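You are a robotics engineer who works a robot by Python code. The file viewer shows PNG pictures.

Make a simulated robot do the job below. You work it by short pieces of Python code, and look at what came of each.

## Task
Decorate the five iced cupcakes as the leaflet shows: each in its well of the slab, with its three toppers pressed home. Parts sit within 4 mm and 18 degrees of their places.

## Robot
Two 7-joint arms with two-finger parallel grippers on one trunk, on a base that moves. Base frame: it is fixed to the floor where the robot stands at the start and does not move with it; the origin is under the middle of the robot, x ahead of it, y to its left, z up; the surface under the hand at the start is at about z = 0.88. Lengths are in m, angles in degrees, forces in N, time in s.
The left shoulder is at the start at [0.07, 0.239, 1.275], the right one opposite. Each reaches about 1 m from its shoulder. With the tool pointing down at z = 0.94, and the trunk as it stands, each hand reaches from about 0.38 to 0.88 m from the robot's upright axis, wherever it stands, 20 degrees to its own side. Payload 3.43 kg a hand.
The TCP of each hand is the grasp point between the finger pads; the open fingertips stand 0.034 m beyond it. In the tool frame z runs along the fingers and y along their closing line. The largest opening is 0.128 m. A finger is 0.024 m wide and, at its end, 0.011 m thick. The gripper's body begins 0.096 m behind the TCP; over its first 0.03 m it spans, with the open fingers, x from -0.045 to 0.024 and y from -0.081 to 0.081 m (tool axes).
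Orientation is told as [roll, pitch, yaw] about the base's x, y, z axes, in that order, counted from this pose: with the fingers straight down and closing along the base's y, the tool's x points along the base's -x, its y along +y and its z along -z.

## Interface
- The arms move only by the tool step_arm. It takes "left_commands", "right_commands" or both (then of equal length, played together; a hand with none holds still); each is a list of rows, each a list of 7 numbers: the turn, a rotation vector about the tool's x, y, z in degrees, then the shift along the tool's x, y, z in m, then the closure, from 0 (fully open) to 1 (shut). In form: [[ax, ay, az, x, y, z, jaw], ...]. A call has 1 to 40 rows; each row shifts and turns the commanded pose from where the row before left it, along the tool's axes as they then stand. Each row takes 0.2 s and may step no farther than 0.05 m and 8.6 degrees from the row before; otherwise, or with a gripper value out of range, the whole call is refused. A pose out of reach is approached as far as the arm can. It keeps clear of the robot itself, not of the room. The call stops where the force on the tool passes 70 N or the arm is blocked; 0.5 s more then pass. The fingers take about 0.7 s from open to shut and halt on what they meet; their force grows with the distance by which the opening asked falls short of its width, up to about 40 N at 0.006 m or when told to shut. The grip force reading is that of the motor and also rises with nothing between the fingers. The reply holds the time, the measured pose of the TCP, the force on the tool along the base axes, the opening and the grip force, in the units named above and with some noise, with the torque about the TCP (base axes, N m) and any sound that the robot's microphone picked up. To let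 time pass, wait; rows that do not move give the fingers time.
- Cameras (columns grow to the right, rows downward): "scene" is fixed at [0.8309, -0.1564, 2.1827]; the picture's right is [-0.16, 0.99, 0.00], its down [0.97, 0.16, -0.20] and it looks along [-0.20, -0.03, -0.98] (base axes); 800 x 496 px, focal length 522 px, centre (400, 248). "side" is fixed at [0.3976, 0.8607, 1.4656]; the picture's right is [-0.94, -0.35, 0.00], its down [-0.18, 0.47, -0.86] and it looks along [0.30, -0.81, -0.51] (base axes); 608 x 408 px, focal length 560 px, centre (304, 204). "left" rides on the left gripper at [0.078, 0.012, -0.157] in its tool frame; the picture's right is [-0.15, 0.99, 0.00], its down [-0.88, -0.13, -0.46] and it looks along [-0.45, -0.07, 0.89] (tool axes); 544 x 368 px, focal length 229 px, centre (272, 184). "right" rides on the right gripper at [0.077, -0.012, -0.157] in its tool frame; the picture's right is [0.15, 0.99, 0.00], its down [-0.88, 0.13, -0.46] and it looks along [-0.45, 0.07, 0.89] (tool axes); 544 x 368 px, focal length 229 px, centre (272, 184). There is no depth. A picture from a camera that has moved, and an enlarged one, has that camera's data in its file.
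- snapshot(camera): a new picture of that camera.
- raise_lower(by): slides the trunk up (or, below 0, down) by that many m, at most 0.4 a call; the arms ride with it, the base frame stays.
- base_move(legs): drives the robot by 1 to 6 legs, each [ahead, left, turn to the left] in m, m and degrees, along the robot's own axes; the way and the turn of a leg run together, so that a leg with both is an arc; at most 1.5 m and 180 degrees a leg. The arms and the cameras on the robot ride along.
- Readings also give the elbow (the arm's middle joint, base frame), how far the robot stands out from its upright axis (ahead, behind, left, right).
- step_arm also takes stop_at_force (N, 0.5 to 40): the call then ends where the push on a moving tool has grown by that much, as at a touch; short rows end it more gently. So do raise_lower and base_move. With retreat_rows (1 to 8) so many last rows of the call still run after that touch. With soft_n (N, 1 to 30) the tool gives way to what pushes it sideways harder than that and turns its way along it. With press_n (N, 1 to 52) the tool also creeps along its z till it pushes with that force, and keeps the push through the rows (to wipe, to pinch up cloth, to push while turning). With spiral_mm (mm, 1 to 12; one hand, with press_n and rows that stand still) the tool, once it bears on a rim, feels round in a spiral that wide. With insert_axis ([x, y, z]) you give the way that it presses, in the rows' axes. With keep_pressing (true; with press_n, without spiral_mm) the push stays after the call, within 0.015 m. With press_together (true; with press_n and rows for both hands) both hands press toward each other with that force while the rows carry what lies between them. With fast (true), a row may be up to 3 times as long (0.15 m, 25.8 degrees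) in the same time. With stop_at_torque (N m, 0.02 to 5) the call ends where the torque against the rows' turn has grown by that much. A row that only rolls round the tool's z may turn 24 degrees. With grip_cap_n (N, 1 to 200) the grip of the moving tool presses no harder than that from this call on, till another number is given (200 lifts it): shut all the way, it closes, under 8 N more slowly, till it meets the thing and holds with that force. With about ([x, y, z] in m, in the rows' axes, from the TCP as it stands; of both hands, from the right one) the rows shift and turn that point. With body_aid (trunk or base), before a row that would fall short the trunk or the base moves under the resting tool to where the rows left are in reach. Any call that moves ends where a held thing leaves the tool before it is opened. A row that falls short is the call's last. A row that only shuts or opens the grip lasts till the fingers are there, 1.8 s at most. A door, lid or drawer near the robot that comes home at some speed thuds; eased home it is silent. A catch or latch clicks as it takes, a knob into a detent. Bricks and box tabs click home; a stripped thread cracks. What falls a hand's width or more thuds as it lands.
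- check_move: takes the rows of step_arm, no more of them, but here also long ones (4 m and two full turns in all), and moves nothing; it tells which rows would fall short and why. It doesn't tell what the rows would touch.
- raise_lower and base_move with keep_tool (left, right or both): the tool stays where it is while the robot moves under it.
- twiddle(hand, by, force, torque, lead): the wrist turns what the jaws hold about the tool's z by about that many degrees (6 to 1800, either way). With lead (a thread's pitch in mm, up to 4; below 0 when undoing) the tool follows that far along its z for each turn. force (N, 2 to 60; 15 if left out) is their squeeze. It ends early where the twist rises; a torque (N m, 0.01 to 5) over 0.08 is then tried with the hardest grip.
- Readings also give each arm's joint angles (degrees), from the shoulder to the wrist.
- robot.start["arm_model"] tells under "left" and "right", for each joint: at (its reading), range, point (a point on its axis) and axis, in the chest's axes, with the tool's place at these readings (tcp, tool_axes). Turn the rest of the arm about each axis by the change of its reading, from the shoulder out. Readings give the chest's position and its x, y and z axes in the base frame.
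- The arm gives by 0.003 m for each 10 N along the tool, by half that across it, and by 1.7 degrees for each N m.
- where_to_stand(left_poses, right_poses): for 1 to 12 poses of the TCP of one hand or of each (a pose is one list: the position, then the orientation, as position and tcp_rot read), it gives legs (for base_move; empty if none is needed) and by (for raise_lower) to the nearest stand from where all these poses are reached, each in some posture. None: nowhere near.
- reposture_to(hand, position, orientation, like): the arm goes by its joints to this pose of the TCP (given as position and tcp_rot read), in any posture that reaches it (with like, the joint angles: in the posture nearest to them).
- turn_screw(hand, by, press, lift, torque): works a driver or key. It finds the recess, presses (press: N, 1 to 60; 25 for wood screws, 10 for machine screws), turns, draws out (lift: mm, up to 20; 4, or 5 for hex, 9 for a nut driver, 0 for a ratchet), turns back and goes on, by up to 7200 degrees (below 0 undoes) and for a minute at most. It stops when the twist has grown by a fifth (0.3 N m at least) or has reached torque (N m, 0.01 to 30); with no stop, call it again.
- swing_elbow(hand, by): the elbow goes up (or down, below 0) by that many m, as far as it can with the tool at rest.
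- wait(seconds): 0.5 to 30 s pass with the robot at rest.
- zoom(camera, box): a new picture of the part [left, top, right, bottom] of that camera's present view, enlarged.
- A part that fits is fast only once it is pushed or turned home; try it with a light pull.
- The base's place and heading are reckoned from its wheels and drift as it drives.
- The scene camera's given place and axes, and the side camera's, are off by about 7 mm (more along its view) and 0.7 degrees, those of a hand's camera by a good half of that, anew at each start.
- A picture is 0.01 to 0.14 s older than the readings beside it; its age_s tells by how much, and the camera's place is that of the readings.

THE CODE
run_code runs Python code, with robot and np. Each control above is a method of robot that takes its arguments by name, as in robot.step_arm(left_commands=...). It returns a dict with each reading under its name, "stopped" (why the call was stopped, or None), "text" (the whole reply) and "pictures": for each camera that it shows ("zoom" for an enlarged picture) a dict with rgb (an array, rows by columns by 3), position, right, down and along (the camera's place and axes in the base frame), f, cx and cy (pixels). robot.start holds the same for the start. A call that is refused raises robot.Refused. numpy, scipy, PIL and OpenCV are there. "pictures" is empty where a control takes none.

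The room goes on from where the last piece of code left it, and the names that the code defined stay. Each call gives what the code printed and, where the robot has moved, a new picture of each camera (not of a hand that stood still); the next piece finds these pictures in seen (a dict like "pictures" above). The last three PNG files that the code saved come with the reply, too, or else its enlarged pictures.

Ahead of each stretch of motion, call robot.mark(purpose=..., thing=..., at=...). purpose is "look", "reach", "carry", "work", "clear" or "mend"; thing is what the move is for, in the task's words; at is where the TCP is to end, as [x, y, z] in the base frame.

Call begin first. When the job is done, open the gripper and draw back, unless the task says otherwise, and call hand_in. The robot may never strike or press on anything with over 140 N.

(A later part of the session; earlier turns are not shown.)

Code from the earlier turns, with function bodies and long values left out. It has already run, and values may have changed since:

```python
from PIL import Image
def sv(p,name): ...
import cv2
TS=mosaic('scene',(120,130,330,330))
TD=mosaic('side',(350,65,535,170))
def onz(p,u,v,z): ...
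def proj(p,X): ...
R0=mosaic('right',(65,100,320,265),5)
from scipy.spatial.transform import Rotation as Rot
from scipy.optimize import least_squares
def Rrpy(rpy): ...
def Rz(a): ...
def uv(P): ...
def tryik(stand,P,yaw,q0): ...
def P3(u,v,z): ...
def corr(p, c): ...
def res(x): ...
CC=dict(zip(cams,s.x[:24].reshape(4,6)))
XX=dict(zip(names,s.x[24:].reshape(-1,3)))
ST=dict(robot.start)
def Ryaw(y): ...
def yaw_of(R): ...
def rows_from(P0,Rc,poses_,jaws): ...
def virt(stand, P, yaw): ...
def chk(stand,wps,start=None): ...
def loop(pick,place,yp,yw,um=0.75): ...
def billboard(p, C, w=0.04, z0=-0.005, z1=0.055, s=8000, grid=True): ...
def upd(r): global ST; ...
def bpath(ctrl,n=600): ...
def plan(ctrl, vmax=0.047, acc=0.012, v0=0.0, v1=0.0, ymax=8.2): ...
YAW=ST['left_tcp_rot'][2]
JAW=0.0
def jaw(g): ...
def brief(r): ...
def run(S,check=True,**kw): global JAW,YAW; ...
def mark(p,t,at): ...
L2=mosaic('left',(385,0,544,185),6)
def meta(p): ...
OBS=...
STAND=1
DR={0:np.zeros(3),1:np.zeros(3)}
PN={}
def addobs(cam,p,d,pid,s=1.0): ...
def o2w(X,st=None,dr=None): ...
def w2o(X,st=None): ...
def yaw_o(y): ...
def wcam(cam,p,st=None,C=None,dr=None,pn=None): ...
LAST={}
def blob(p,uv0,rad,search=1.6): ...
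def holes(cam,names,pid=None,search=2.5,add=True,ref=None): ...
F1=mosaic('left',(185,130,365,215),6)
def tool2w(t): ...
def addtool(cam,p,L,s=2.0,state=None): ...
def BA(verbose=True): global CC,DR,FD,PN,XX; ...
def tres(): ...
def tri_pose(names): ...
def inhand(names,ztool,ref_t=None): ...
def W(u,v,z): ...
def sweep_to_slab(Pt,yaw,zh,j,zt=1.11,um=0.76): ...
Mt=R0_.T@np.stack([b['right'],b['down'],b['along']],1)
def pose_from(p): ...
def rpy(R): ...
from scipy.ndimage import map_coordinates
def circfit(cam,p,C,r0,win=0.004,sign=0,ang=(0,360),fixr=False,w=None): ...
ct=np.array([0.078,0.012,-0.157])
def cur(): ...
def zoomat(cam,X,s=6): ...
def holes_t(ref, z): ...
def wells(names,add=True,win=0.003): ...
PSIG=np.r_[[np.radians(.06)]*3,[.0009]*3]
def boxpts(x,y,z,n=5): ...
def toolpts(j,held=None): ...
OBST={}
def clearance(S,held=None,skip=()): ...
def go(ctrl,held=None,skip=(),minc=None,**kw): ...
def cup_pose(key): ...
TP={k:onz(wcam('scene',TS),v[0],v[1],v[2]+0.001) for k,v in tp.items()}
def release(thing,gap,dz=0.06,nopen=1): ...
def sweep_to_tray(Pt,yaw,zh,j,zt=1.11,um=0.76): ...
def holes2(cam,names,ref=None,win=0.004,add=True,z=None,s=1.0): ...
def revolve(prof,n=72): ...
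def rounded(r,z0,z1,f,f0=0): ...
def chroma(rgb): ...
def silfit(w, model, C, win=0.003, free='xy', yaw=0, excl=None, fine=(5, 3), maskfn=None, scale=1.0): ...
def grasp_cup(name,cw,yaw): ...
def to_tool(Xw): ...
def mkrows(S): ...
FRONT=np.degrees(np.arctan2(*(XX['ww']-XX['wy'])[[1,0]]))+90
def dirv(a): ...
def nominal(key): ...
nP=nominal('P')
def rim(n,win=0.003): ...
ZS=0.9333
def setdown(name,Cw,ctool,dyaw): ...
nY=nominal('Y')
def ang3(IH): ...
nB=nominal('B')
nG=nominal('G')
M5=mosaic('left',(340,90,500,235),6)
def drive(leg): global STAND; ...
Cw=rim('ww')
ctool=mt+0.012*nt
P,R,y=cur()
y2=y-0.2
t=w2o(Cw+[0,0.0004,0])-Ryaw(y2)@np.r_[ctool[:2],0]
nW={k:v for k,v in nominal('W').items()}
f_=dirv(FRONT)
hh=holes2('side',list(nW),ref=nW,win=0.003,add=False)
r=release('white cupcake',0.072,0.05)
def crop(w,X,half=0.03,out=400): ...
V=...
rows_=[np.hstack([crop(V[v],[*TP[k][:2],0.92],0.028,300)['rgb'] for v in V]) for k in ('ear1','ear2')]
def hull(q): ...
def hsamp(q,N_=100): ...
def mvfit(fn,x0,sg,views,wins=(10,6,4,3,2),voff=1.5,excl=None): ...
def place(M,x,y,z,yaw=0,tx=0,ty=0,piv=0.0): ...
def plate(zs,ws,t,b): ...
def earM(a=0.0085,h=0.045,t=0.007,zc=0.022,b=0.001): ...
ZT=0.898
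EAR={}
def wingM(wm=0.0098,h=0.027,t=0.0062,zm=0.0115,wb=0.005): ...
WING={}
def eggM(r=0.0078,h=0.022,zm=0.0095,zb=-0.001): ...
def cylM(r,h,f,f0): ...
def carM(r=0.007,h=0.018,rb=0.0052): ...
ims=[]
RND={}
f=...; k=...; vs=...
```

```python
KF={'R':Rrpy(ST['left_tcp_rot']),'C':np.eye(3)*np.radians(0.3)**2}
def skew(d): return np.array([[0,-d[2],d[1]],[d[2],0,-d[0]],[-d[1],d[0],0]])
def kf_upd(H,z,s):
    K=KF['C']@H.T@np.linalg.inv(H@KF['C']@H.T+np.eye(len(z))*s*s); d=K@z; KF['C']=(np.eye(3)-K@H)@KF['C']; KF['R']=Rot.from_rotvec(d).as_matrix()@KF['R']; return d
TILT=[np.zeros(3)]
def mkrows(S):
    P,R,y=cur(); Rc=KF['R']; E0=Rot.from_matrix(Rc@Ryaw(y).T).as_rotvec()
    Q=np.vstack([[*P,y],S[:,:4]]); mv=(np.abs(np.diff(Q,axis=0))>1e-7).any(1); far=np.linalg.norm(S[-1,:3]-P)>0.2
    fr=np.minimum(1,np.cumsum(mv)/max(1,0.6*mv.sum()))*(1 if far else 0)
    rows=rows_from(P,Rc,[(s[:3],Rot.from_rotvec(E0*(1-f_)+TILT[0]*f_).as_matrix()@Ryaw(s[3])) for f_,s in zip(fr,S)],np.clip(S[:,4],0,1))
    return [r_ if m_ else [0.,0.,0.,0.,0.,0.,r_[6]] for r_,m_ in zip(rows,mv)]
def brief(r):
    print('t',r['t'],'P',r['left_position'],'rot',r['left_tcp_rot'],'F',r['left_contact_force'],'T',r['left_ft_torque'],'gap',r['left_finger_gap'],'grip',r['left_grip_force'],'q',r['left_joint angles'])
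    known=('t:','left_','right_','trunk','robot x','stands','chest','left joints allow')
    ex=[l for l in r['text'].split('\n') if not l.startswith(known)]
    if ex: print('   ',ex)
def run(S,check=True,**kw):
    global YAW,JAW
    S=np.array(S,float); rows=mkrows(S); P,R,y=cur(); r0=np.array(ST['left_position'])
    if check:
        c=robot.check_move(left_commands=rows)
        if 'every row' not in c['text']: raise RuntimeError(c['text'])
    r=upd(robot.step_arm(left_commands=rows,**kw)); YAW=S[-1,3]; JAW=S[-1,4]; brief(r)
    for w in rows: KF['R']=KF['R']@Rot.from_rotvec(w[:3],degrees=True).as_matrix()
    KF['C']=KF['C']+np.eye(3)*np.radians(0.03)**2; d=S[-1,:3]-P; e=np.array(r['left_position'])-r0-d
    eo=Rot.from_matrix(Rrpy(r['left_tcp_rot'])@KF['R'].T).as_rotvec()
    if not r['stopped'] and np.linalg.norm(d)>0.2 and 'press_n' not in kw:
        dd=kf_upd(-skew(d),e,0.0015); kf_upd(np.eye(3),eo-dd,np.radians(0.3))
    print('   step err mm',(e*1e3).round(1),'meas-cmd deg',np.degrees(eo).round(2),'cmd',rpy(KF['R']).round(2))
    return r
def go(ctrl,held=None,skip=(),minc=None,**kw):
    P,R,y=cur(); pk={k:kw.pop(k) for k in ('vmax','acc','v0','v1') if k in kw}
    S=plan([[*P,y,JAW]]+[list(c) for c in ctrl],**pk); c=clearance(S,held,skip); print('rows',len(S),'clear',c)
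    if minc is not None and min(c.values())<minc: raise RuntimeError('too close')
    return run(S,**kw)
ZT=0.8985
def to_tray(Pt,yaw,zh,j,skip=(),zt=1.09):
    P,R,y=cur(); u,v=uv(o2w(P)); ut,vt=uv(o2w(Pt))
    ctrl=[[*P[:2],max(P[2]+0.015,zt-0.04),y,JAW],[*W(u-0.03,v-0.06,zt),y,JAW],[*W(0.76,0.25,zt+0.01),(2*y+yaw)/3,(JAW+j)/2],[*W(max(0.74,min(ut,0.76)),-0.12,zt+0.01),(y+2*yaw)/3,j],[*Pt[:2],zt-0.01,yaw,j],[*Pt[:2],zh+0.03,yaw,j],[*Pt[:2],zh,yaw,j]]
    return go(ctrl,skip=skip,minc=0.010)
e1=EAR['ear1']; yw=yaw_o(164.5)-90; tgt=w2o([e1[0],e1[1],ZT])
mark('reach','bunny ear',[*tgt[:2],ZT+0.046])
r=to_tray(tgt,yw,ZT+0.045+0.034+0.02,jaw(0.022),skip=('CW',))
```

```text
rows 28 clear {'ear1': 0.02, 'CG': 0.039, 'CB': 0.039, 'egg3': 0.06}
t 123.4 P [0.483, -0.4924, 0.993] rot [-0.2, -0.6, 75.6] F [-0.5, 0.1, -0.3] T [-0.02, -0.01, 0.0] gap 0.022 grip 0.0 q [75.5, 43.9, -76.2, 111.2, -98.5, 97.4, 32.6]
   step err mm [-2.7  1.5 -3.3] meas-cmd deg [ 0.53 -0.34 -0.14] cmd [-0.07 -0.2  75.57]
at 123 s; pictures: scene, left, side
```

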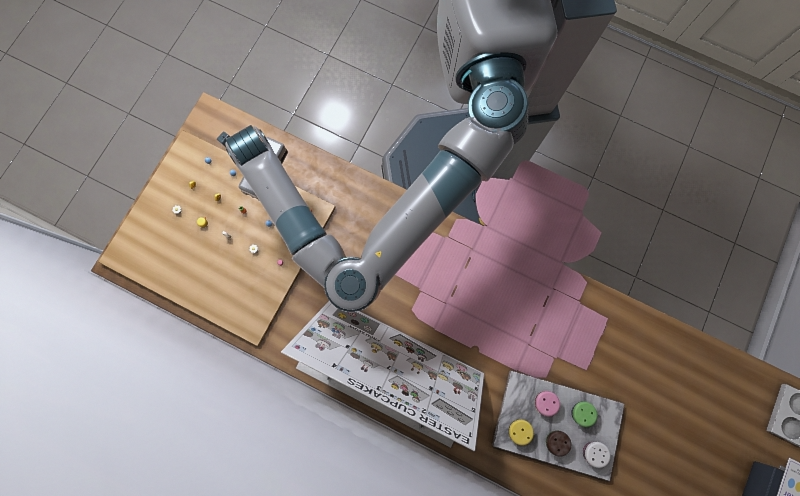

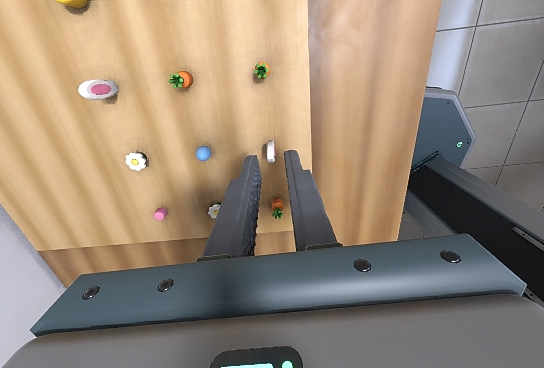

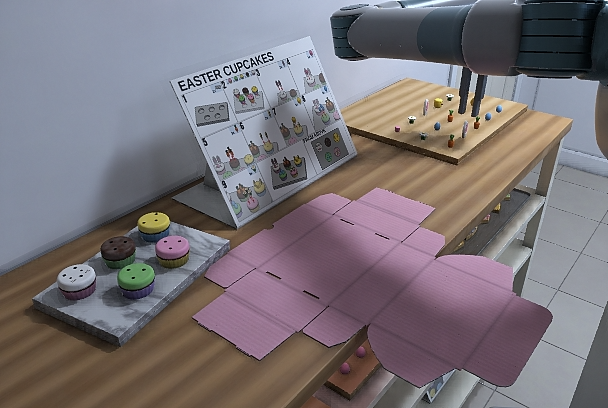

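```python
MOD={'ear':(earM(0.0085,0.0449,0.0061,0.0213),0.022),'win':(wingM(0.0099,0.0265,0.0061,0.0113,0.005),0.013),'egg':(eggM(.008,.0214,.0083,-.0009),0.010),'nos':(cylM(.0066,.013,.0023,.002),0.007),'hea':(cylM(.0113,.0234,.0039,.0047),0.012),'car':(carM(.0071,.0173,.0059),0.009)}
TYAW={'ear':164.6,'win':74.6}
def greenmask(w):
    g=w['rgb'].astype(int); m=((g[...,1]>g[...,0]+4)&(g[...,1]>g[...,2]+4)).astype(np.uint8); return cv2.dilate(m,np.ones((9,9),np.uint8))
def fit_top(cam,k,C=None,win=0.004,w=None,free='xy',excl=None):
    M,zc=MOD[k[:3]]; C=np.r_[(TPOS[k] if C is None else C)[:2],ZT]
    if w is None: w=wcam(cam,zoomat(cam,C+[0,0,zc]))
    if k[:3]=='car' and excl is None:
        gm=greenmask(w); excl=lambda Q,N: gm[np.clip(Q[:,1].astype(int),0,gm.shape[0]-1),np.clip(Q[:,0].astype(int),0,gm.shape[1]-1)]>0
    f=silfit(w,M,C,win=win,free=free,yaw=TYAW.get(k[:3],0),excl=excl); f['w']=w; f['q']=proj(w,f['C']+[0,0,zc]); return f
def fit_fl(cam,k,win=0.004,w=None):
    X=XX['f'+k[2]]; w=w or wcam(cam,zoomat(cam,X)); g=w['rgb'].astype(float); q=proj(w,X); ppm=w['f']/((X-w['position'])@w['along'])
    Y,Xg=np.mgrid[:g.shape[0],:g.shape[1]]+0.5
    m=((g[...,2]<0.62*g[...,1])&(g[...,1]>0.74*g[...,0])&(g[...,1]<1.02*g[...,0])&(np.hypot(Xg-q[0],Y-q[1])<(win+0.004)*ppm)).astype(np.uint8)
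    m=cv2.morphologyEx(m,cv2.MORPH_OPEN,np.ones((3,3),np.uint8)); n,lab,st_,cen=cv2.connectedComponentsWithStats(m)
    i=1+np.argmin([np.hypot(*(c+0.5-q))+(1e3 if s[4]<0.3*np.pi*(0.0038*ppm)**2 else 0) for c,s in zip(cen[1:],st_[1:])]); qq=cen[i]+0.5; im=w['rgb'].copy(); cv2.drawMarker(im,(int(qq[0]),int(qq[1])),(255,0,255),cv2.MARKER_CROSS,10,1)
    return dict(C=onz(w,*qq,X[2]),q=qq,w=w,im=im,inl=min(1,st_[i,4]/(np.pi*(0.0038*ppm)**2)))
TPOS={k:np.array([*v[:2],ZT]) for k,v in TP.items()}
for k in TPOS: TPOS[k][1]-=0.001
for i in '123': TPOS['fl'+i][:2]=XX['f'+i][:2]
# anchors from the fixed cameras' first pictures
for k in TPOS:
    if k[:2]=='fl': continue
    f=fit_top('scene',k,w=crop(wcam('scene',TS),TPOS[k]+[0,0,0.012],0.035,200),win=0.003); TPOS[k]=f['C']; zc=MOD[k[:3]][1]
    XX['T'+k]=f['C']+[0,0,zc]; OBS.append(dict(cam='scene',p=meta(TS),n='T'+k,a=proj(wcam('scene',TS),XX['T'+k]),st=0,pid='scene0',s=1.0))
    f2=fit_top('side',k,w=crop(wcam('side',TD),TPOS[k]+[0,0,0.015],0.035,200),win=0.003,free='h')
    OBS.append(dict(cam='side',p=meta(TD),n='T'+k,a=proj(wcam('side',TD),f2['C']+[0,0,zc]),st=0,pid='side0',s=1.0))
    print(k,f['C'],round(f['inl'],2),((f2['C']-f['C'])*1e3).round(1),round(f2['inl'],2)); OBST[k]=(f['C'],*OBST[k][1:])
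def look_tray(names,win=0.004):
    pid='left%.1f'%ST['t']; out={}; ims=[]
    for k in names:
        f=fit_fl('left',k,win) if k[:2]=='fl' else fit_top('left',k,win=win); n='f'+k[2] if k[:2]=='fl' else 'T'+k
        print('  ',k,((f['C']-TPOS[k])[:2]*1e3).round(2),round(f['inl'],2)); out[k]=f; q=f['q'].astype(int)
        ims.append(cv2.getRectSubPix(f['im'],(240,240),(float(q[0]),float(q[1]))))
        if f['inl']>0.55:
            d=f['w']; OBS[:]=[o for o in OBS if not(o['pid']==pid and o['n']==n)]
            OBS.append(dict(cam='left',p={**meta(LAST['snap']),'f':d['f'],'cx':d['cx'],'cy':d['cy']},n=n,a=f['q'],st=STAND,pid=pid,s=1.5))
    Image.fromarray(np.hstack(ims)).save('a.png'); return out
o=look_tray(['ear1','egg3','car1','car2','ear2','fl2','nose'],0.005)
```

```text
egg1 [ 0.4102 -0.7176  0.8985] 0.99 [-0.2 -0.  -0.4] 0.98
egg2 [ 0.433  -0.6462  0.8985] 0.94 [-0.2 -0.  -0.4] 1.0
car1 [ 0.4558 -0.575   0.8985] 0.88 [-0.1 -0.  -0.1] 0.99
ear1 [ 0.4782 -0.504   0.8985] 0.75 [ 0.7  0.  -0.2] 0.71
car3 [ 0.502  -0.432   0.8985] 0.92 [-0.4 -0.  -0.1] 0.99
wing1 [ 0.4813 -0.7411  0.8985] 0.76 [-0.1 -0.   0.6] 0.78
wing2 [ 0.5042 -0.6696  0.8985] 0.81 [-0.1 -0.   0.7] 0.91
car2 [ 0.5275 -0.5976  0.8985] 0.83 [-0.4 -0.   0.1] 0.97
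egg3 [ 0.5505 -0.5263  0.8985] 0.97 [-0.5 -0.1 -0.3] 0.99
head [ 0.5757 -0.6923  0.8985] 0.78 [0.  0.  0.5] 0.75
ear2 [ 0.5985 -0.6211  0.8985] 0.7 [ 0.5  0.1 -0.1] 0.7
nose [ 0.6444 -0.4782  0.8985] 0.95 [-0.  -0.   0.3] 0.98
   ear1 [0.21 1.55] 0.63
   egg3 [-1.13  0.59] 1.0
   car1 [-0.73  0.81] 0.86
   car2 [-1.11  0.42] 0.54
   ear2 [-0.04  0.86] 0.5
   fl2 [-0.59  0.8 ] 0.99
   nose [-0.13  1.24] 1.0
at 123 s; pictures: a.png
```

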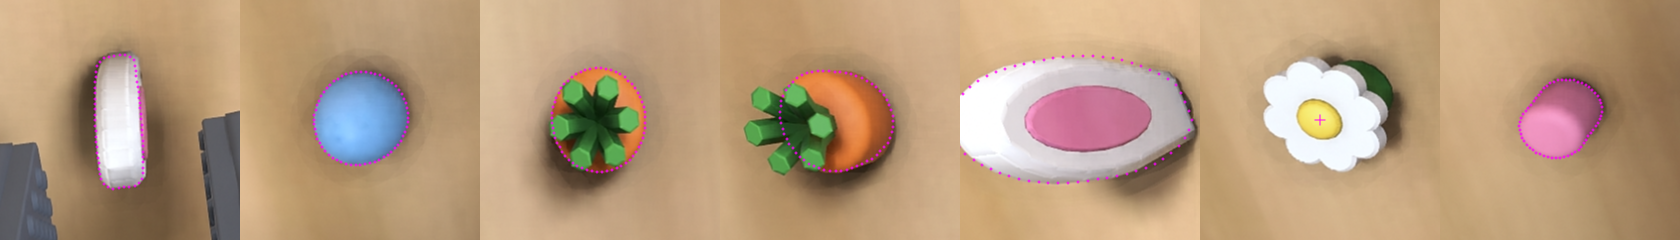

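```python
BA()
def pn_now(): return PN.get('left%.1f'%ST['t'],np.zeros(6))
def true_tool():
    # tool pose in the world frame from the fitted pose of the present picture
    cur(); w=wcam('left',meta(LAST['snap']),pn=pn_now()); M=np.stack([w['right'],w['down'],w['along']],1)
    Mc=Mt@Rot.from_rotvec(CC['left'][:3]).as_matrix(); cc=ct+Mt@CC['left'][3:]; R=Rot.from_matrix(M@Mc.T).as_matrix(); return w['position']-R@cc,R
def aim(Xw):
    # pose-frame position that brings the TCP to the world point Xw
    Pt,Rt=true_tool(); return cur()[0]+Rz(-np.degrees(DR[STAND][2]))@(np.array(Xw)-Pt)
print(pn_now(),true_tool()[0]-o2w(cur()[0]),XX['Tear1'],XX['Tegg3'],XX['Tnose'])
def grasp_top(name,k,Xw,yaw,htip,off=0.0,force=20,gap=None):
    P,R,y=cur(); t=aim([Xw[0],Xw[1],ZT+htip+0.034])+Ryaw(yaw)@[off,0,0]; mark('reach',name,t); j=JAW if gap is None else jaw(gap)
    S=plan([[*P,y,JAW],[*t[:2],P[2]-0.008,yaw,JAW],[*t[:2],P[2]-0.018,yaw,j],[*t,yaw,j]],acc=0.008); S=np.vstack([S,[*t,yaw,1.0]])
    r=run(S,grip_cap_n=force); print('   at',((cur()[0]-t)*1e3).round(1)); return r
r=grasp_top('bunny ear','ear1',XX['Tear1'],yaw_o(164.6)-90,0.012)
sv(zoomat('left',tool2w([0,0,0.03])),'a.png'); sv(zoomat('side',tool2w([0,0,0.03])),'b.png')
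```

```text
left [-0.1241  0.0935 -0.32  ] [-1.3181 -0.8911  3.8321] +- [0.0827 0.0575 0.0423] [0.2548 0.4245 0.6994] FD [0.0112 0.0011 0.0341]
drift 1 [ 0.8833 -2.4261] -1.2632221445224936 +- [0.699  1.2192] 0.07342558120083977
drift 2 [ 2.6921 -3.1829] -1.1937392113775482 +- [0.8731 1.4405] 0.08856171474253213
rms 0.27 [] tool 1.3
pic noise {'L2': ([0.02, 0.1, -0.03], [2.1, -0.7, -1.1]), 'left24.2': ([-0.01, 0.03, -0.0], [1.4, 0.5, 0.5])}
[ 0.0001 -0.0001 -0.0001 -0.0001 -0.0003 -0.0001] [ 0.     -0.0003 -0.    ] [ 0.4787 -0.5036  0.9208] [ 0.5501 -0.5265  0.908 ] [ 0.6443 -0.4779  0.9059]
t 126.4 P [0.4853, -0.493, 0.9454] rot [0.2, -0.2, 75.6] F [-0.6, -0.2, -0.8] T [0.0, 0.01, -0.01] gap 0.0056 grip 36.7 q [71.0, 44.1, -77.9, 110.0, -103.2, 93.2, 31.1]
   step err mm [ 0.1 -1.3  2.7] meas-cmd deg [ 0.07  0.26 -0.19] cmd [-0.07 -0.2  75.79]
   at [ 0.1 -1.7 -0.5]
at 126 s; pictures: scene, left, side, a.png, b.png
```

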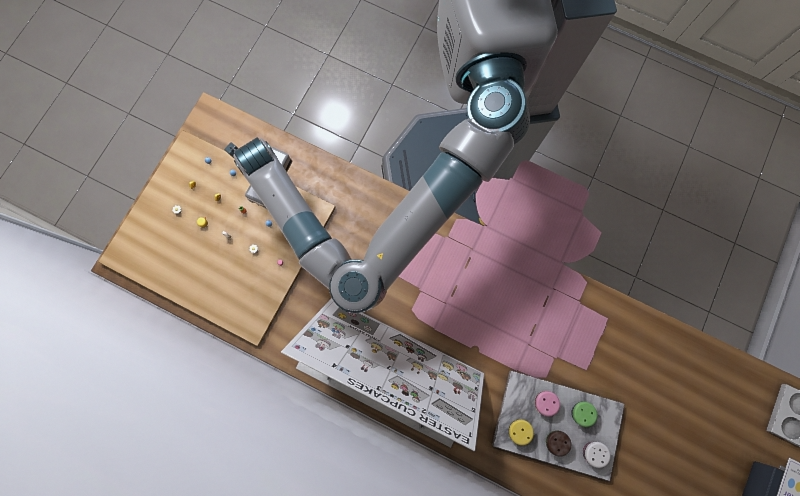

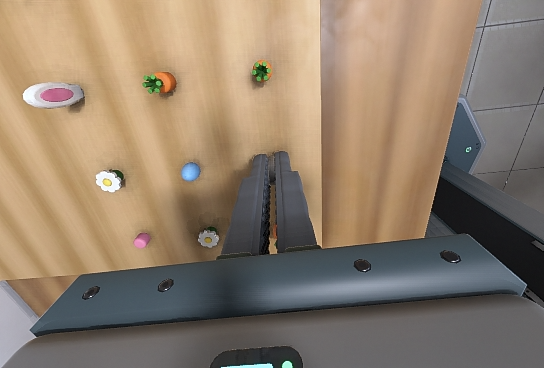

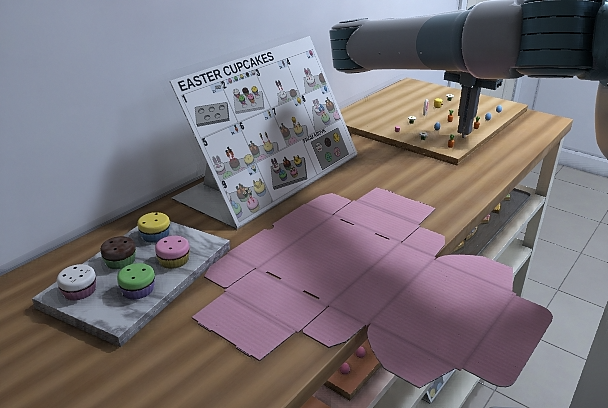

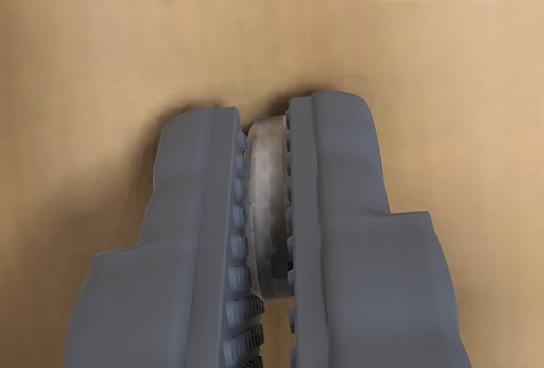

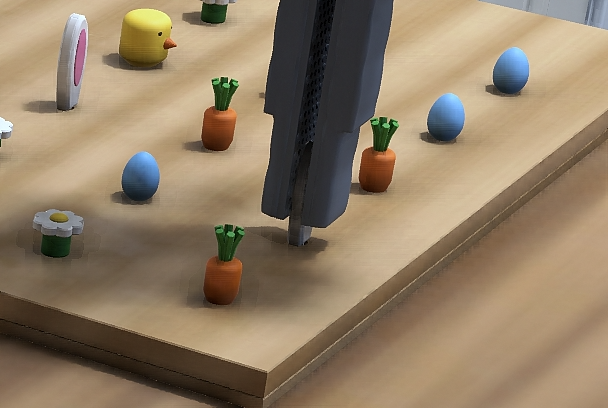

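```python
def pnp(verbose=True):
    pid='left%.1f'%ST['t']; L=[o for o in OBS if o['pid']==pid and o['n'] in XX]
    def rf(c): return np.r_[np.concatenate([(proj(wcam('left',o['p'],pn=c),XX[o['n']])-o['a'])/max(o['s'],1.2) for o in L]),c/PSIG/1.3]
    s=least_squares(rf,np.zeros(6),x_scale=PSIG,loss='soft_l1'); PN[pid]=s.x
    if verbose: print('   pnp',np.degrees(s.x[:3]).round(2),(s.x[3:]*1e3).round(2),'res',np.abs(s.fun[:-6]).max().round(1),len(L))
def in_tool(Xw):
    Pt,Rt=true_tool(); return (np.array(Xw)-Pt)@Rt
o=look_tray(['egg3','car1','car2','fl2','nose','fl3']); pnp()
HB=in_tool([*XX['Tear1'][:2],ZT]); print('base of ear in tool',HB)
OBST.pop('ear1')
def to_slab(Pt,yaw,zh,held,zt=1.10,skip=()):
    P,R,y=cur(); u,v=uv(o2w(P)); ut,vt=uv(o2w(Pt))
    ctrl=[[*P[:2],P[2]+0.04,y,JAW],[*P[:2],P[2]+0.08,y,JAW],[*W((u+0.75)/2,v+0.08,zt-0.01),y+(yaw-y)*0.1,JAW],[*W(0.75,-0.05,zt+0.01),(2*y+yaw)/3,JAW],[*W(0.76,0.25,zt+0.01),(y+2*yaw)/3,JAW],[*Pt[:2],zt,yaw,JAW],[*Pt[:2],zh+0.03,yaw,JAW],[*Pt[:2],zh,yaw,JAW]]
    S=plan([[*P,y,JAW]]+ctrl,acc=0.009); c=clearance(S[3:],held,skip); print('rows',len(S),'clear',c)
    if min(c.values())<0.008: raise RuntimeError('too close')
    return run(S)
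yw=yaw_o(FRONT)-90; t_=w2o(XX['W1'])-Ryaw(yw)@[HB[0],0,0]
mark('carry','bunny ear',[*t_[:2],ZS+HB[2]])
r=to_slab(t_,yw,ZS+HB[2]+0.012+0.02,(0.003,0.058))
sv(zoomat('left',tool2w([0,0,0.06])),'a.png'); sv(zoomat('side',tool2w([0,0,0.062])),'b.png')
```

```text
egg3 [-1.38 -1.49] 0.98
   car1 [-0.25 -1.04] 0.84
   car2 [-0.92 -1.18] 0.51
   fl2 [-1.25 -1.02] 0.98
   nose [-0.76 -0.91] 0.99
   fl3 [-1.06 -1.57] 0.85
   pnp [-0.01 -0.    0.02] [ 0.29  1.21 -0.6 ] res 0.4 5
base of ear in tool [-0.0004  0.0003  0.0466]
rows 30 clear {'CW': 0.02, 'car3': 0.064, 'egg3': 0.067, 'CG': 0.072}
t 133.7 P [0.9729, 0.3716, 1.0109] rot [0.2, -0.1, 84.4] F [0.0, 0.6, -1.0] T [0.02, -0.01, 0.0] gap 0.006 grip 20.9 q [91.4, 120.3, -94.4, 38.7, -87.9, 87.6, -105.9]
   step err mm [-1.2 -0.6 -2.4] meas-cmd deg [0.12 0.19 0.16] cmd [ 0.09  0.03 84.27]
at 134 s; pictures: scene, left, side, a.png, b.png
```

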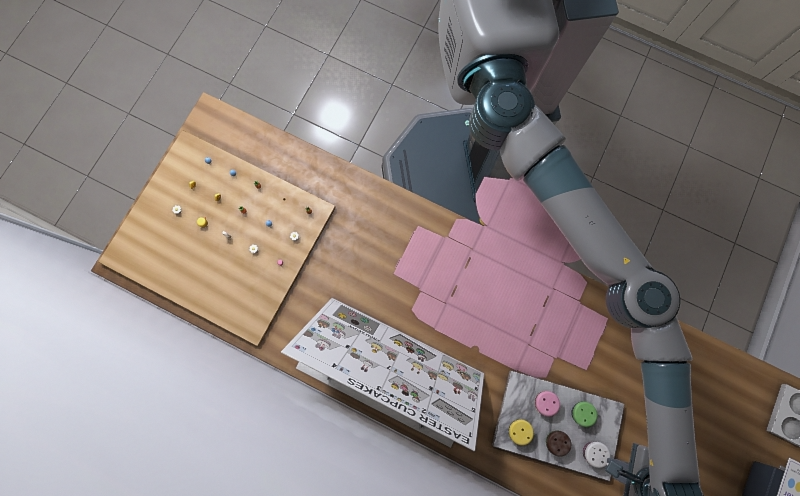

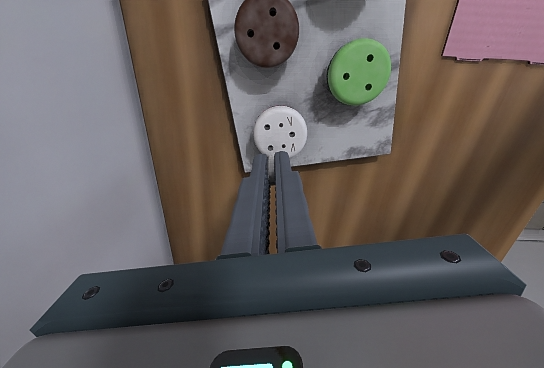

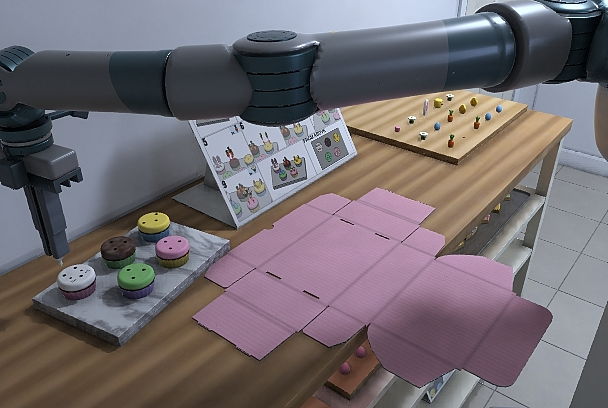

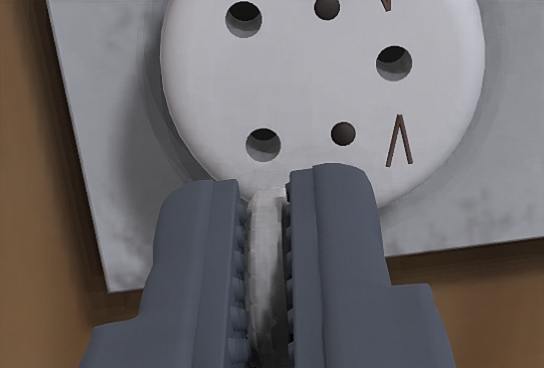

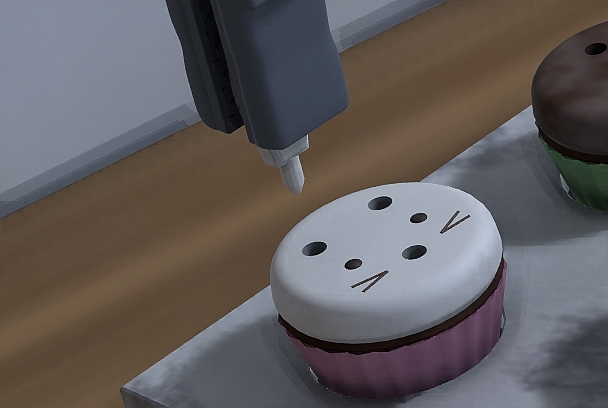

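```python
def look_slab(groups,win=0.004):
    pid='left%.1f'%ST['t']; OBS[:]=[o for o in OBS if o['pid']!=pid]; out={}
    for g in groups:
        X=np.array([XX[n] for n in g]); p=zoomat('left',X.mean(0)); s=''
        for n,x in zip(g,X):
            C,rr,inl,q,_=circfit('left',p,x,0.00305,win=win); s+=' %s %s %.2f |'%(n,((C-x)*1e3)[:2].round(2),inl)
            if inl>0.8: out[n]=C; addobs('left',p,{n:q},pid)
        print('  ',s)
    pnp(); return out
K3=lambda k:[k+'1',k+'2',k+'3']
hh=look_slab([K3('W'),K3('B'),K3('G')])
def pinview(HB,hole,name='a.png',L=0.0105):
    Pt,Rt=true_tool(); tip=Pt+Rt@(HB+[0,0,L]); p=zoomat('side',(tip+XX[hole])/2); w=crop(wcam('side',p),(tip+XX[hole])/2,0.025,700); im=w['rgb'].copy()
    for X,c in((tip,(255,0,0)),(Pt+Rt@HB,(255,0,0)),(XX[hole],(0,255,0)),(np.r_[XX[hole][:2],tip[2]],(0,255,0))):
        q=proj(w,X); cv2.drawMarker(im,(int(q[0]),int(q[1])),c,cv2.MARKER_CROSS,14,1)
    Image.fromarray(im).save(name); print('   tip-hole mm',((tip-XX[hole])*1e3).round(2)); return w,tip
w,tip=pinview(HB,'W1')
print('hole in tool',in_tool(XX['W1']))
```

```text
W1 [-0.12 -0.32] 1.00 | W2 [-0.05 -0.36] 1.00 | W3 [-0.08 -0.29] 1.00 |
    B1 [ 0.11 -0.18] 0.98 | B2 [ 0.07 -0.13] 0.97 | B3 [ 0.13 -0.12] 1.00 |
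    G1 [ 0.18 -0.34] 1.00 | G2 [ 0.17 -0.27] 1.00 | G3 [ 0.21 -0.28] 1.00 |
   pnp [-0.   -0.01  0.04] [ 0.08  0.36 -0.36] res 0.3 9
   tip-hole mm [-1.73  2.01 20.6 ]
hole in tool [ 0.0013 -0.0017  0.0777]
at 134 s; pictures: a.png
```

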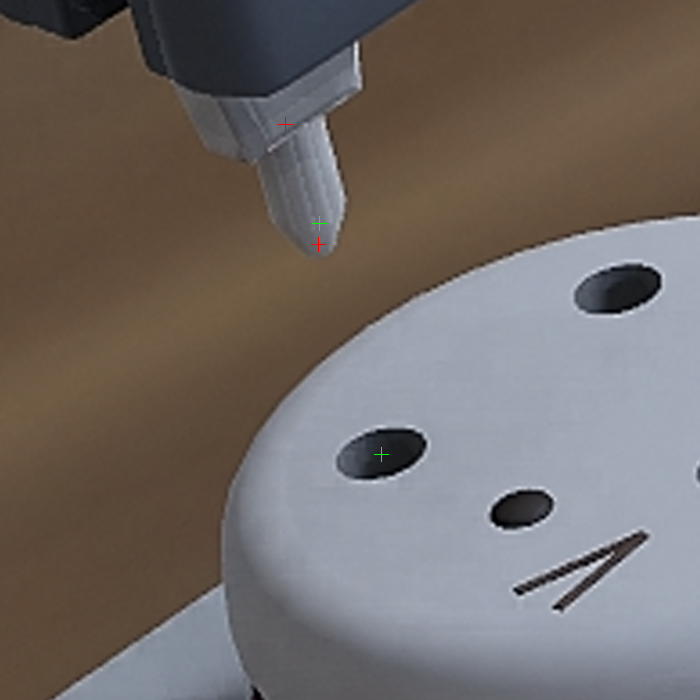

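```python
def lower_in(name,HB,hole,force=5,over=0.002,vmax=0.005):
    P,R,y=cur(); Pt,Rt=true_tool(); t=aim(XX[hole]-Rt@HB); mark('carry',name,t); h=P[2]-t[2]
    S=plan([[*P,y,JAW],[*t[:2],P[2]-0.003,y,JAW],[*t[:2],P[2]-0.006,y,JAW],[*t[:2],t[2]+0.013,y,JAW],[*t[:2],t[2]-over,y,JAW]],vmax=vmax)
    r0=np.array(ST['left_position']); r=run(S,stop_at_force=force); LAST['home']=r0+(t-P); print('   to home mm',((np.array(r['left_position'])-LAST['home'])*1e3).round(1)); return r
r=lower_in('bunny ear',HB,'W1')
hh=look_slab([['W2','W3'],K3('G')]); w,tip=pinview(HB,'W1'); print('   base-hole',((true_tool()[0]+true_tool()[1]@HB-XX['W1'])*1e3).round(2))
```

```text
t 135.8 P [0.9748, 0.3702, 0.9801] rot [0.2, 0.0, 84.4] F [0.3, -0.5, 1.6] T [-0.01, 0.0, 0.02] gap 0.006 grip 20.9 q [97.8, 119.5, -98.6, 36.6, -90.7, 86.0, -106.8]
    ['heard: snap']
   step err mm [0.1 0.6 2.3] meas-cmd deg [0.04 0.1  0.13] cmd [ 0.09  0.03 84.27]
   to home mm [0.1 0.6 0.3]
    W2 [ 1.04 -1.19] 1.00 | W3 [ 0.71 -1.28] 1.00 |
    G1 [ 1.38 -1.02] 1.00 | G2 [ 1.22 -0.86] 1.00 | G3 [ 1.4  -0.79] 1.00 |
   pnp [-0.01  0.03 -0.03] [ 0.99  0.99 -0.84] res 1.0 5
   tip-hole mm [  0.25  -0.07 -11.51]
   base-hole [ 0.27 -0.02 -1.01]
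at 136 s; pictures: scene, left, side, a.png
```

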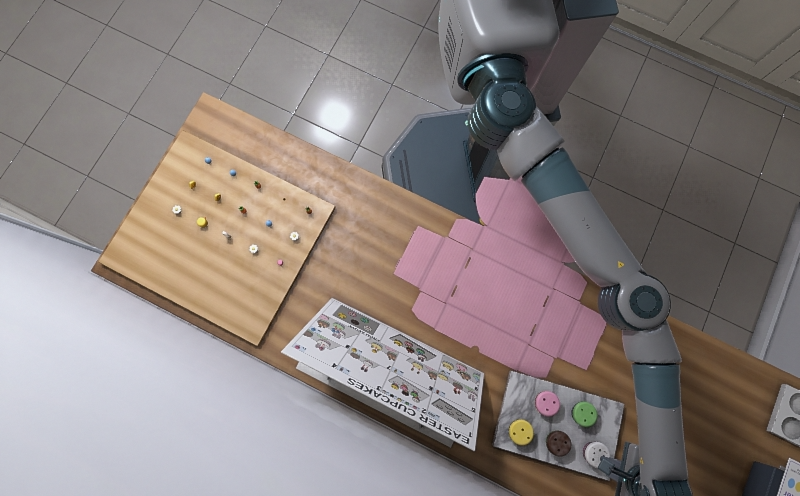

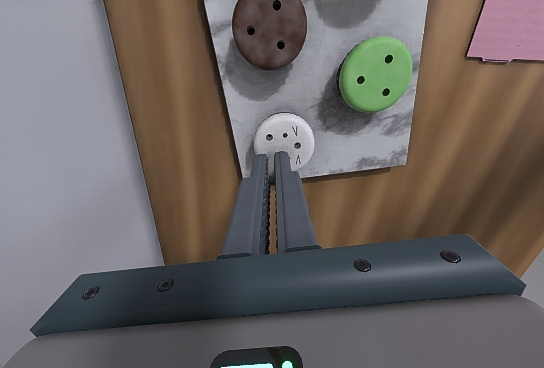

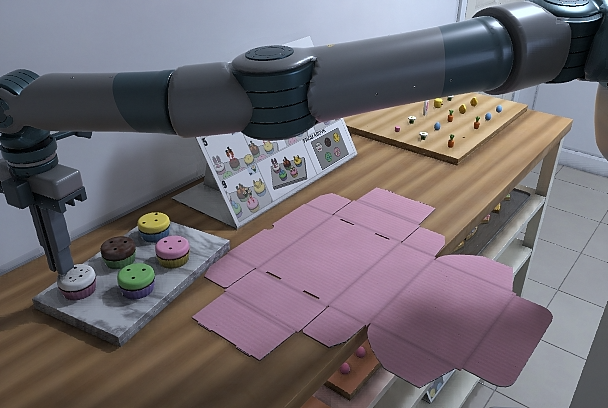

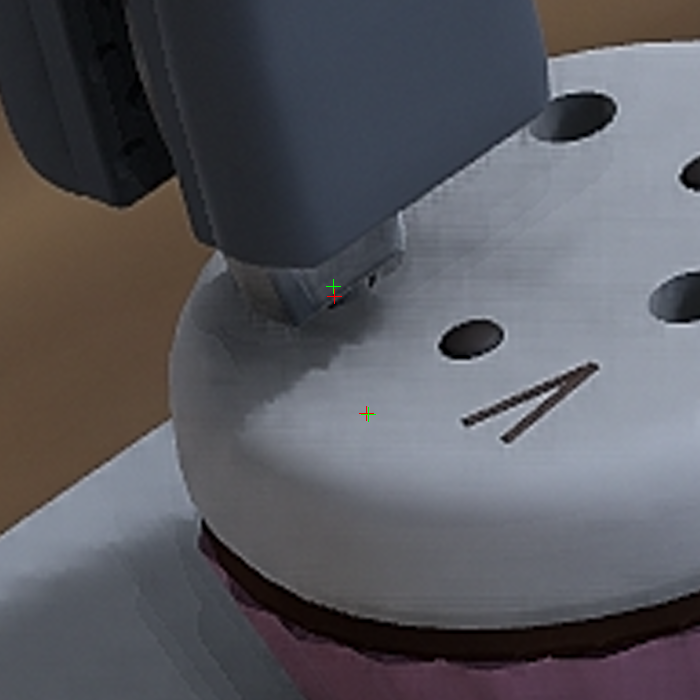

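```python
P,R,y=cur(); z0=ST['left_position'][2]; mark('work','bunny ear',P-[0,0,0.0005])
r=run([[*P[:2],P[2]-0.002,y,1.0]],stop_at_force=10); print('sank mm',(z0-r['left_position'][2])*1e3)
def letgo(thing,gap,dz):
    P,R,y=cur(); j=jaw(gap); mark('clear',thing,P+[0,0,dz])
    S=np.vstack([[[*P,y,j]],plan([[*P,y,j],[*(P+[0,0,dz]),y,j]],acc=0.009)]); return run(S)
r=letgo('bunny ear',0.018,0.05)
hh=look_slab([['W2','W3'],K3('G')])
sv(zoomat('side',XX['W1']+[0,0,0.015],5),'a.png'); sv(zoomat('left',XX['W1']+[0,0,0.01]),'b.png')
```

```text
t 136.4 P [0.9746, 0.37, 0.98] rot [0.1, -0.1, 84.4] F [0.9, 0.3, 8.1] T [0.02, 0.0, 0.01] gap 0.006 grip 20.3 q [97.9, 119.5, -98.8, 36.6, -90.8, 85.9, -106.8]
   step err mm [-0.2 -0.2  1.9] meas-cmd deg [ 0.13 -0.01  0.13] cmd [ 0.09  0.03 84.27]
sank mm 0.09999999999998899
t 139.1 P [0.975, 0.3701, 1.0258] rot [0.3, 0.0, 84.4] F [-0.8, -0.2, 0.3] T [0.02, 0.03, -0.03] gap 0.0179 grip 0.2 q [90.4, 119.9, -91.8, 38.4, -89.0, 89.2, -105.8]
   step err mm [ 0.4  0.1 -4.2] meas-cmd deg [0.05 0.2  0.13] cmd [ 0.09  0.03 84.27]
    W2 [0.34 0.16] 1.00 | W3 [ 0.23 -0.04] 1.00 |
    G1 [-0.75  0.66] 1.00 | G2 [-0.74  0.65] 1.00 | G3 [-0.77  0.64] 1.00 |
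   pnp [-0.01  0.02 -0.3 ] [ 0.22 -0.55  1.27] res 1.8 5
at 139 s; pictures: scene, left, side, a.png, b.png
```

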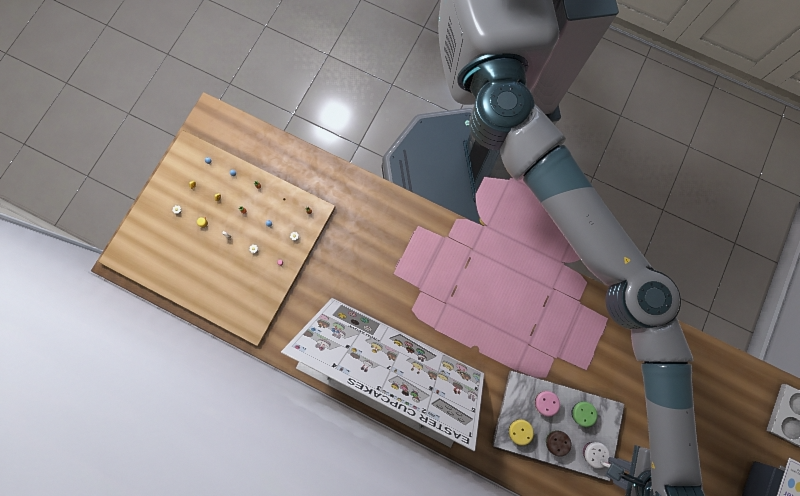

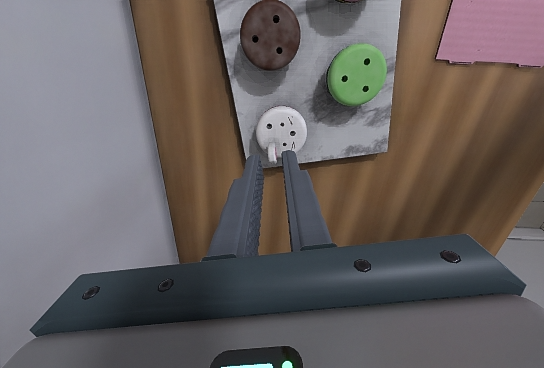

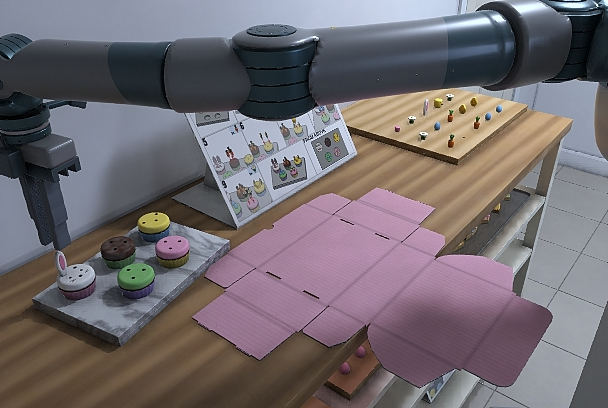

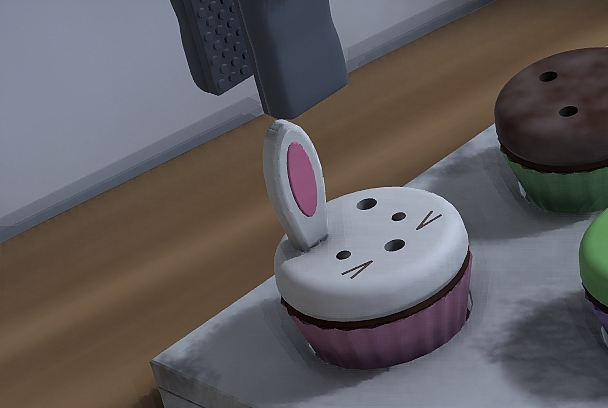

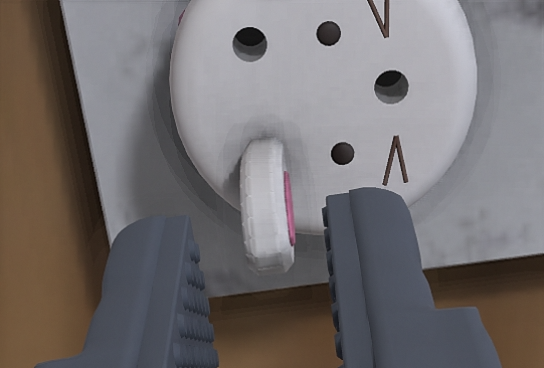

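```python
def look_slab(key,seen_,anchors,win=0.004):
    # fits the picture's pose on the anchors, then updates the holes of cupcake `key` from those of its holes that are seen
    pid='left%.1f'%ST['t']; OBS[:]=[o for o in OBS if o['pid']!=pid]; got={}
    for g in anchors+[seen_]:
        if not g: continue
        X=np.array([XX[n] for n in g]); p=zoomat('left',X.mean(0)); s=''
        for n,x in zip(g,X):
            C,rr,inl,q,_=circfit('left',p,x,0.00305,win=win); s+=' %s %s %.2f |'%(n,((C-x)*1e3)[:2].round(2),inl)
            if inl>0.8:
                if g is seen_: got[n]=(p,q)
                else: addobs('left',p,{n:q},pid)
        print('  ',s)
    if any(o['pid']==pid for o in OBS): pnp()
    OBS[:]=[o for o in OBS if o['pid']!=pid]
    if got:
        new={n:onz(wcam('left',p,pn=pn_now()),*q,ZS) for n,(p,q) in got.items()}; A=np.array([XX[n] for n in new]); B=np.array(list(new.values())); a=A-A.mean(0); b=B-B.mean(0)
        ang=np.degrees(np.arctan2((a[:,0]*b[:,1]-a[:,1]*b[:,0]).sum(),(a[:,:2]*b[:,:2]).sum())) if len(new)>1 else 0
        for n in K3(key): XX[n]=Rz(ang)@(XX[n]-A.mean(0))+B.mean(0)
        print('   cupcake',key,'moved',((B.mean(0)-A.mean(0))*1e3)[:2].round(2),'turn',round(ang,2),'off its well',((np.mean([XX[n]-NOM[n] for n in K3(key)],0))*1e3)[:2].round(2))
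    return len(got)
NOM={**nP,**nY,**nB,**nG,**nW}
look_slab('W',['W2','W3'],[K3('G'),K3('B')])
OBST['earA']=(XX['W1'],0.0085,ZS+0.045)
def reach_top(name,k,yaw,gap,htip,htop,off=0.0):
    c=XX['f'+k[2]] if k[:2]=='fl' else XX['T'+k]; t=w2o([*c[:2],ZT])+Ryaw(yaw)@[off,0,0]
    mark('reach',name,[*t[:2],ZT+htip+0.034]); return to_tray(t,yaw,ZT+htop+0.034+0.02,jaw(gap),skip=('earA','earB') if k[:3] in('ear','nos') else ())
yw=yaw_o(164.6)-90
r=reach_top('bunny ear','ear2',yw,0.02,0.012,0.045,0.003)
o=look_tray(['ear2','head','fl1','car2','egg3','egg2','nose']); pnp(); print(in_tool([*XX['Tear2'][:2],ZT]))
```

```text
G1 [-0.76  0.66] 1.00 | G2 [-0.74  0.65] 1.00 | G3 [-0.77  0.64] 1.00 |
    B1 [-0.67  0.55] 0.87 | B2 [-0.69  0.52] 0.97 | B3 [-0.69  0.54] 1.00 |
    W2 [0.34 0.16] 1.00 | W3 [ 0.23 -0.04] 1.00 |
   pnp [ 0.01 -0.   -0.02] [-0.74 -0.44  0.09] res 0.2 6
   cupcake W moved [ 0.94 -0.43] turn -0.48 off its well [0.55 0.16]
rows 28 clear {'ear2': 0.02, 'car2': 0.053, 'CW': 0.064, 'head': 0.064}
t 145.8 P [0.6062, -0.6089, 0.996] rot [-0.2, 0.1, 75.9] F [-0.8, 0.0, 0.6] T [-0.02, -0.01, 0.01] gap 0.0203 grip 0.1 q [79.4, 38.5, -76.4, 77.1, -100.0, 94.6, 4.4]
   step err mm [-1.2  1.9 -1.6] meas-cmd deg [-0.15 -0.17  0.11] cmd [-0.04 -0.04 75.75]
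   ear2 [-0.1   1.03] 0.68
   head [-0.7  0.6] 0.65
Traceback (most recent call last):
  File "code58", line 29, in <module>
    o=look_tray(['ear2','head','fl1','car2','egg3','egg2','nose']); pnp(); print(in_tool([*XX['Tear2'][:2],ZT]))
  File "code52", line 32, in look_tray
    f=fit_fl('left',k,win) if k[:2]=='fl' else fit_top('left',k,win=win); n='f'+k[2] if k[:2]=='fl' else 'T'+k
      ~~~~~~^^^^^^^^^^^^^^
  File "code52", line 16, in fit_fl
    i=1+np.argmin([np.hypot(*(c+0.5-q))+(1e3 if s[4]<0.3*np.pi*(0.0038*ppm)**2 else 0) for c,s in zip(cen[1:],st_[1:])]); qq=cen[i]+0.5; im=w['rgb'].copy(); cv2.drawMarker(im,(int(qq[0]),int(qq[1])),(255,0,255),cv2.MARKER_CROSS,10,1)
        ~~~~~~~~~^^^^^^^^^^^^^^^^^^^^^^^^^^^^^^^^^^^^^^^^^^^^^^^^^^^^^^^^^^^^^^^^^^^^^^^^^^^^^^^^^^^^^^^^^^^^^^^^^^^^^^^
ValueError: attempt to get argmin of an empty sequence
at 146 s; pictures: scene, left, side, 581_zoom.png, 582_zoom.png, 583_zoom.png
```

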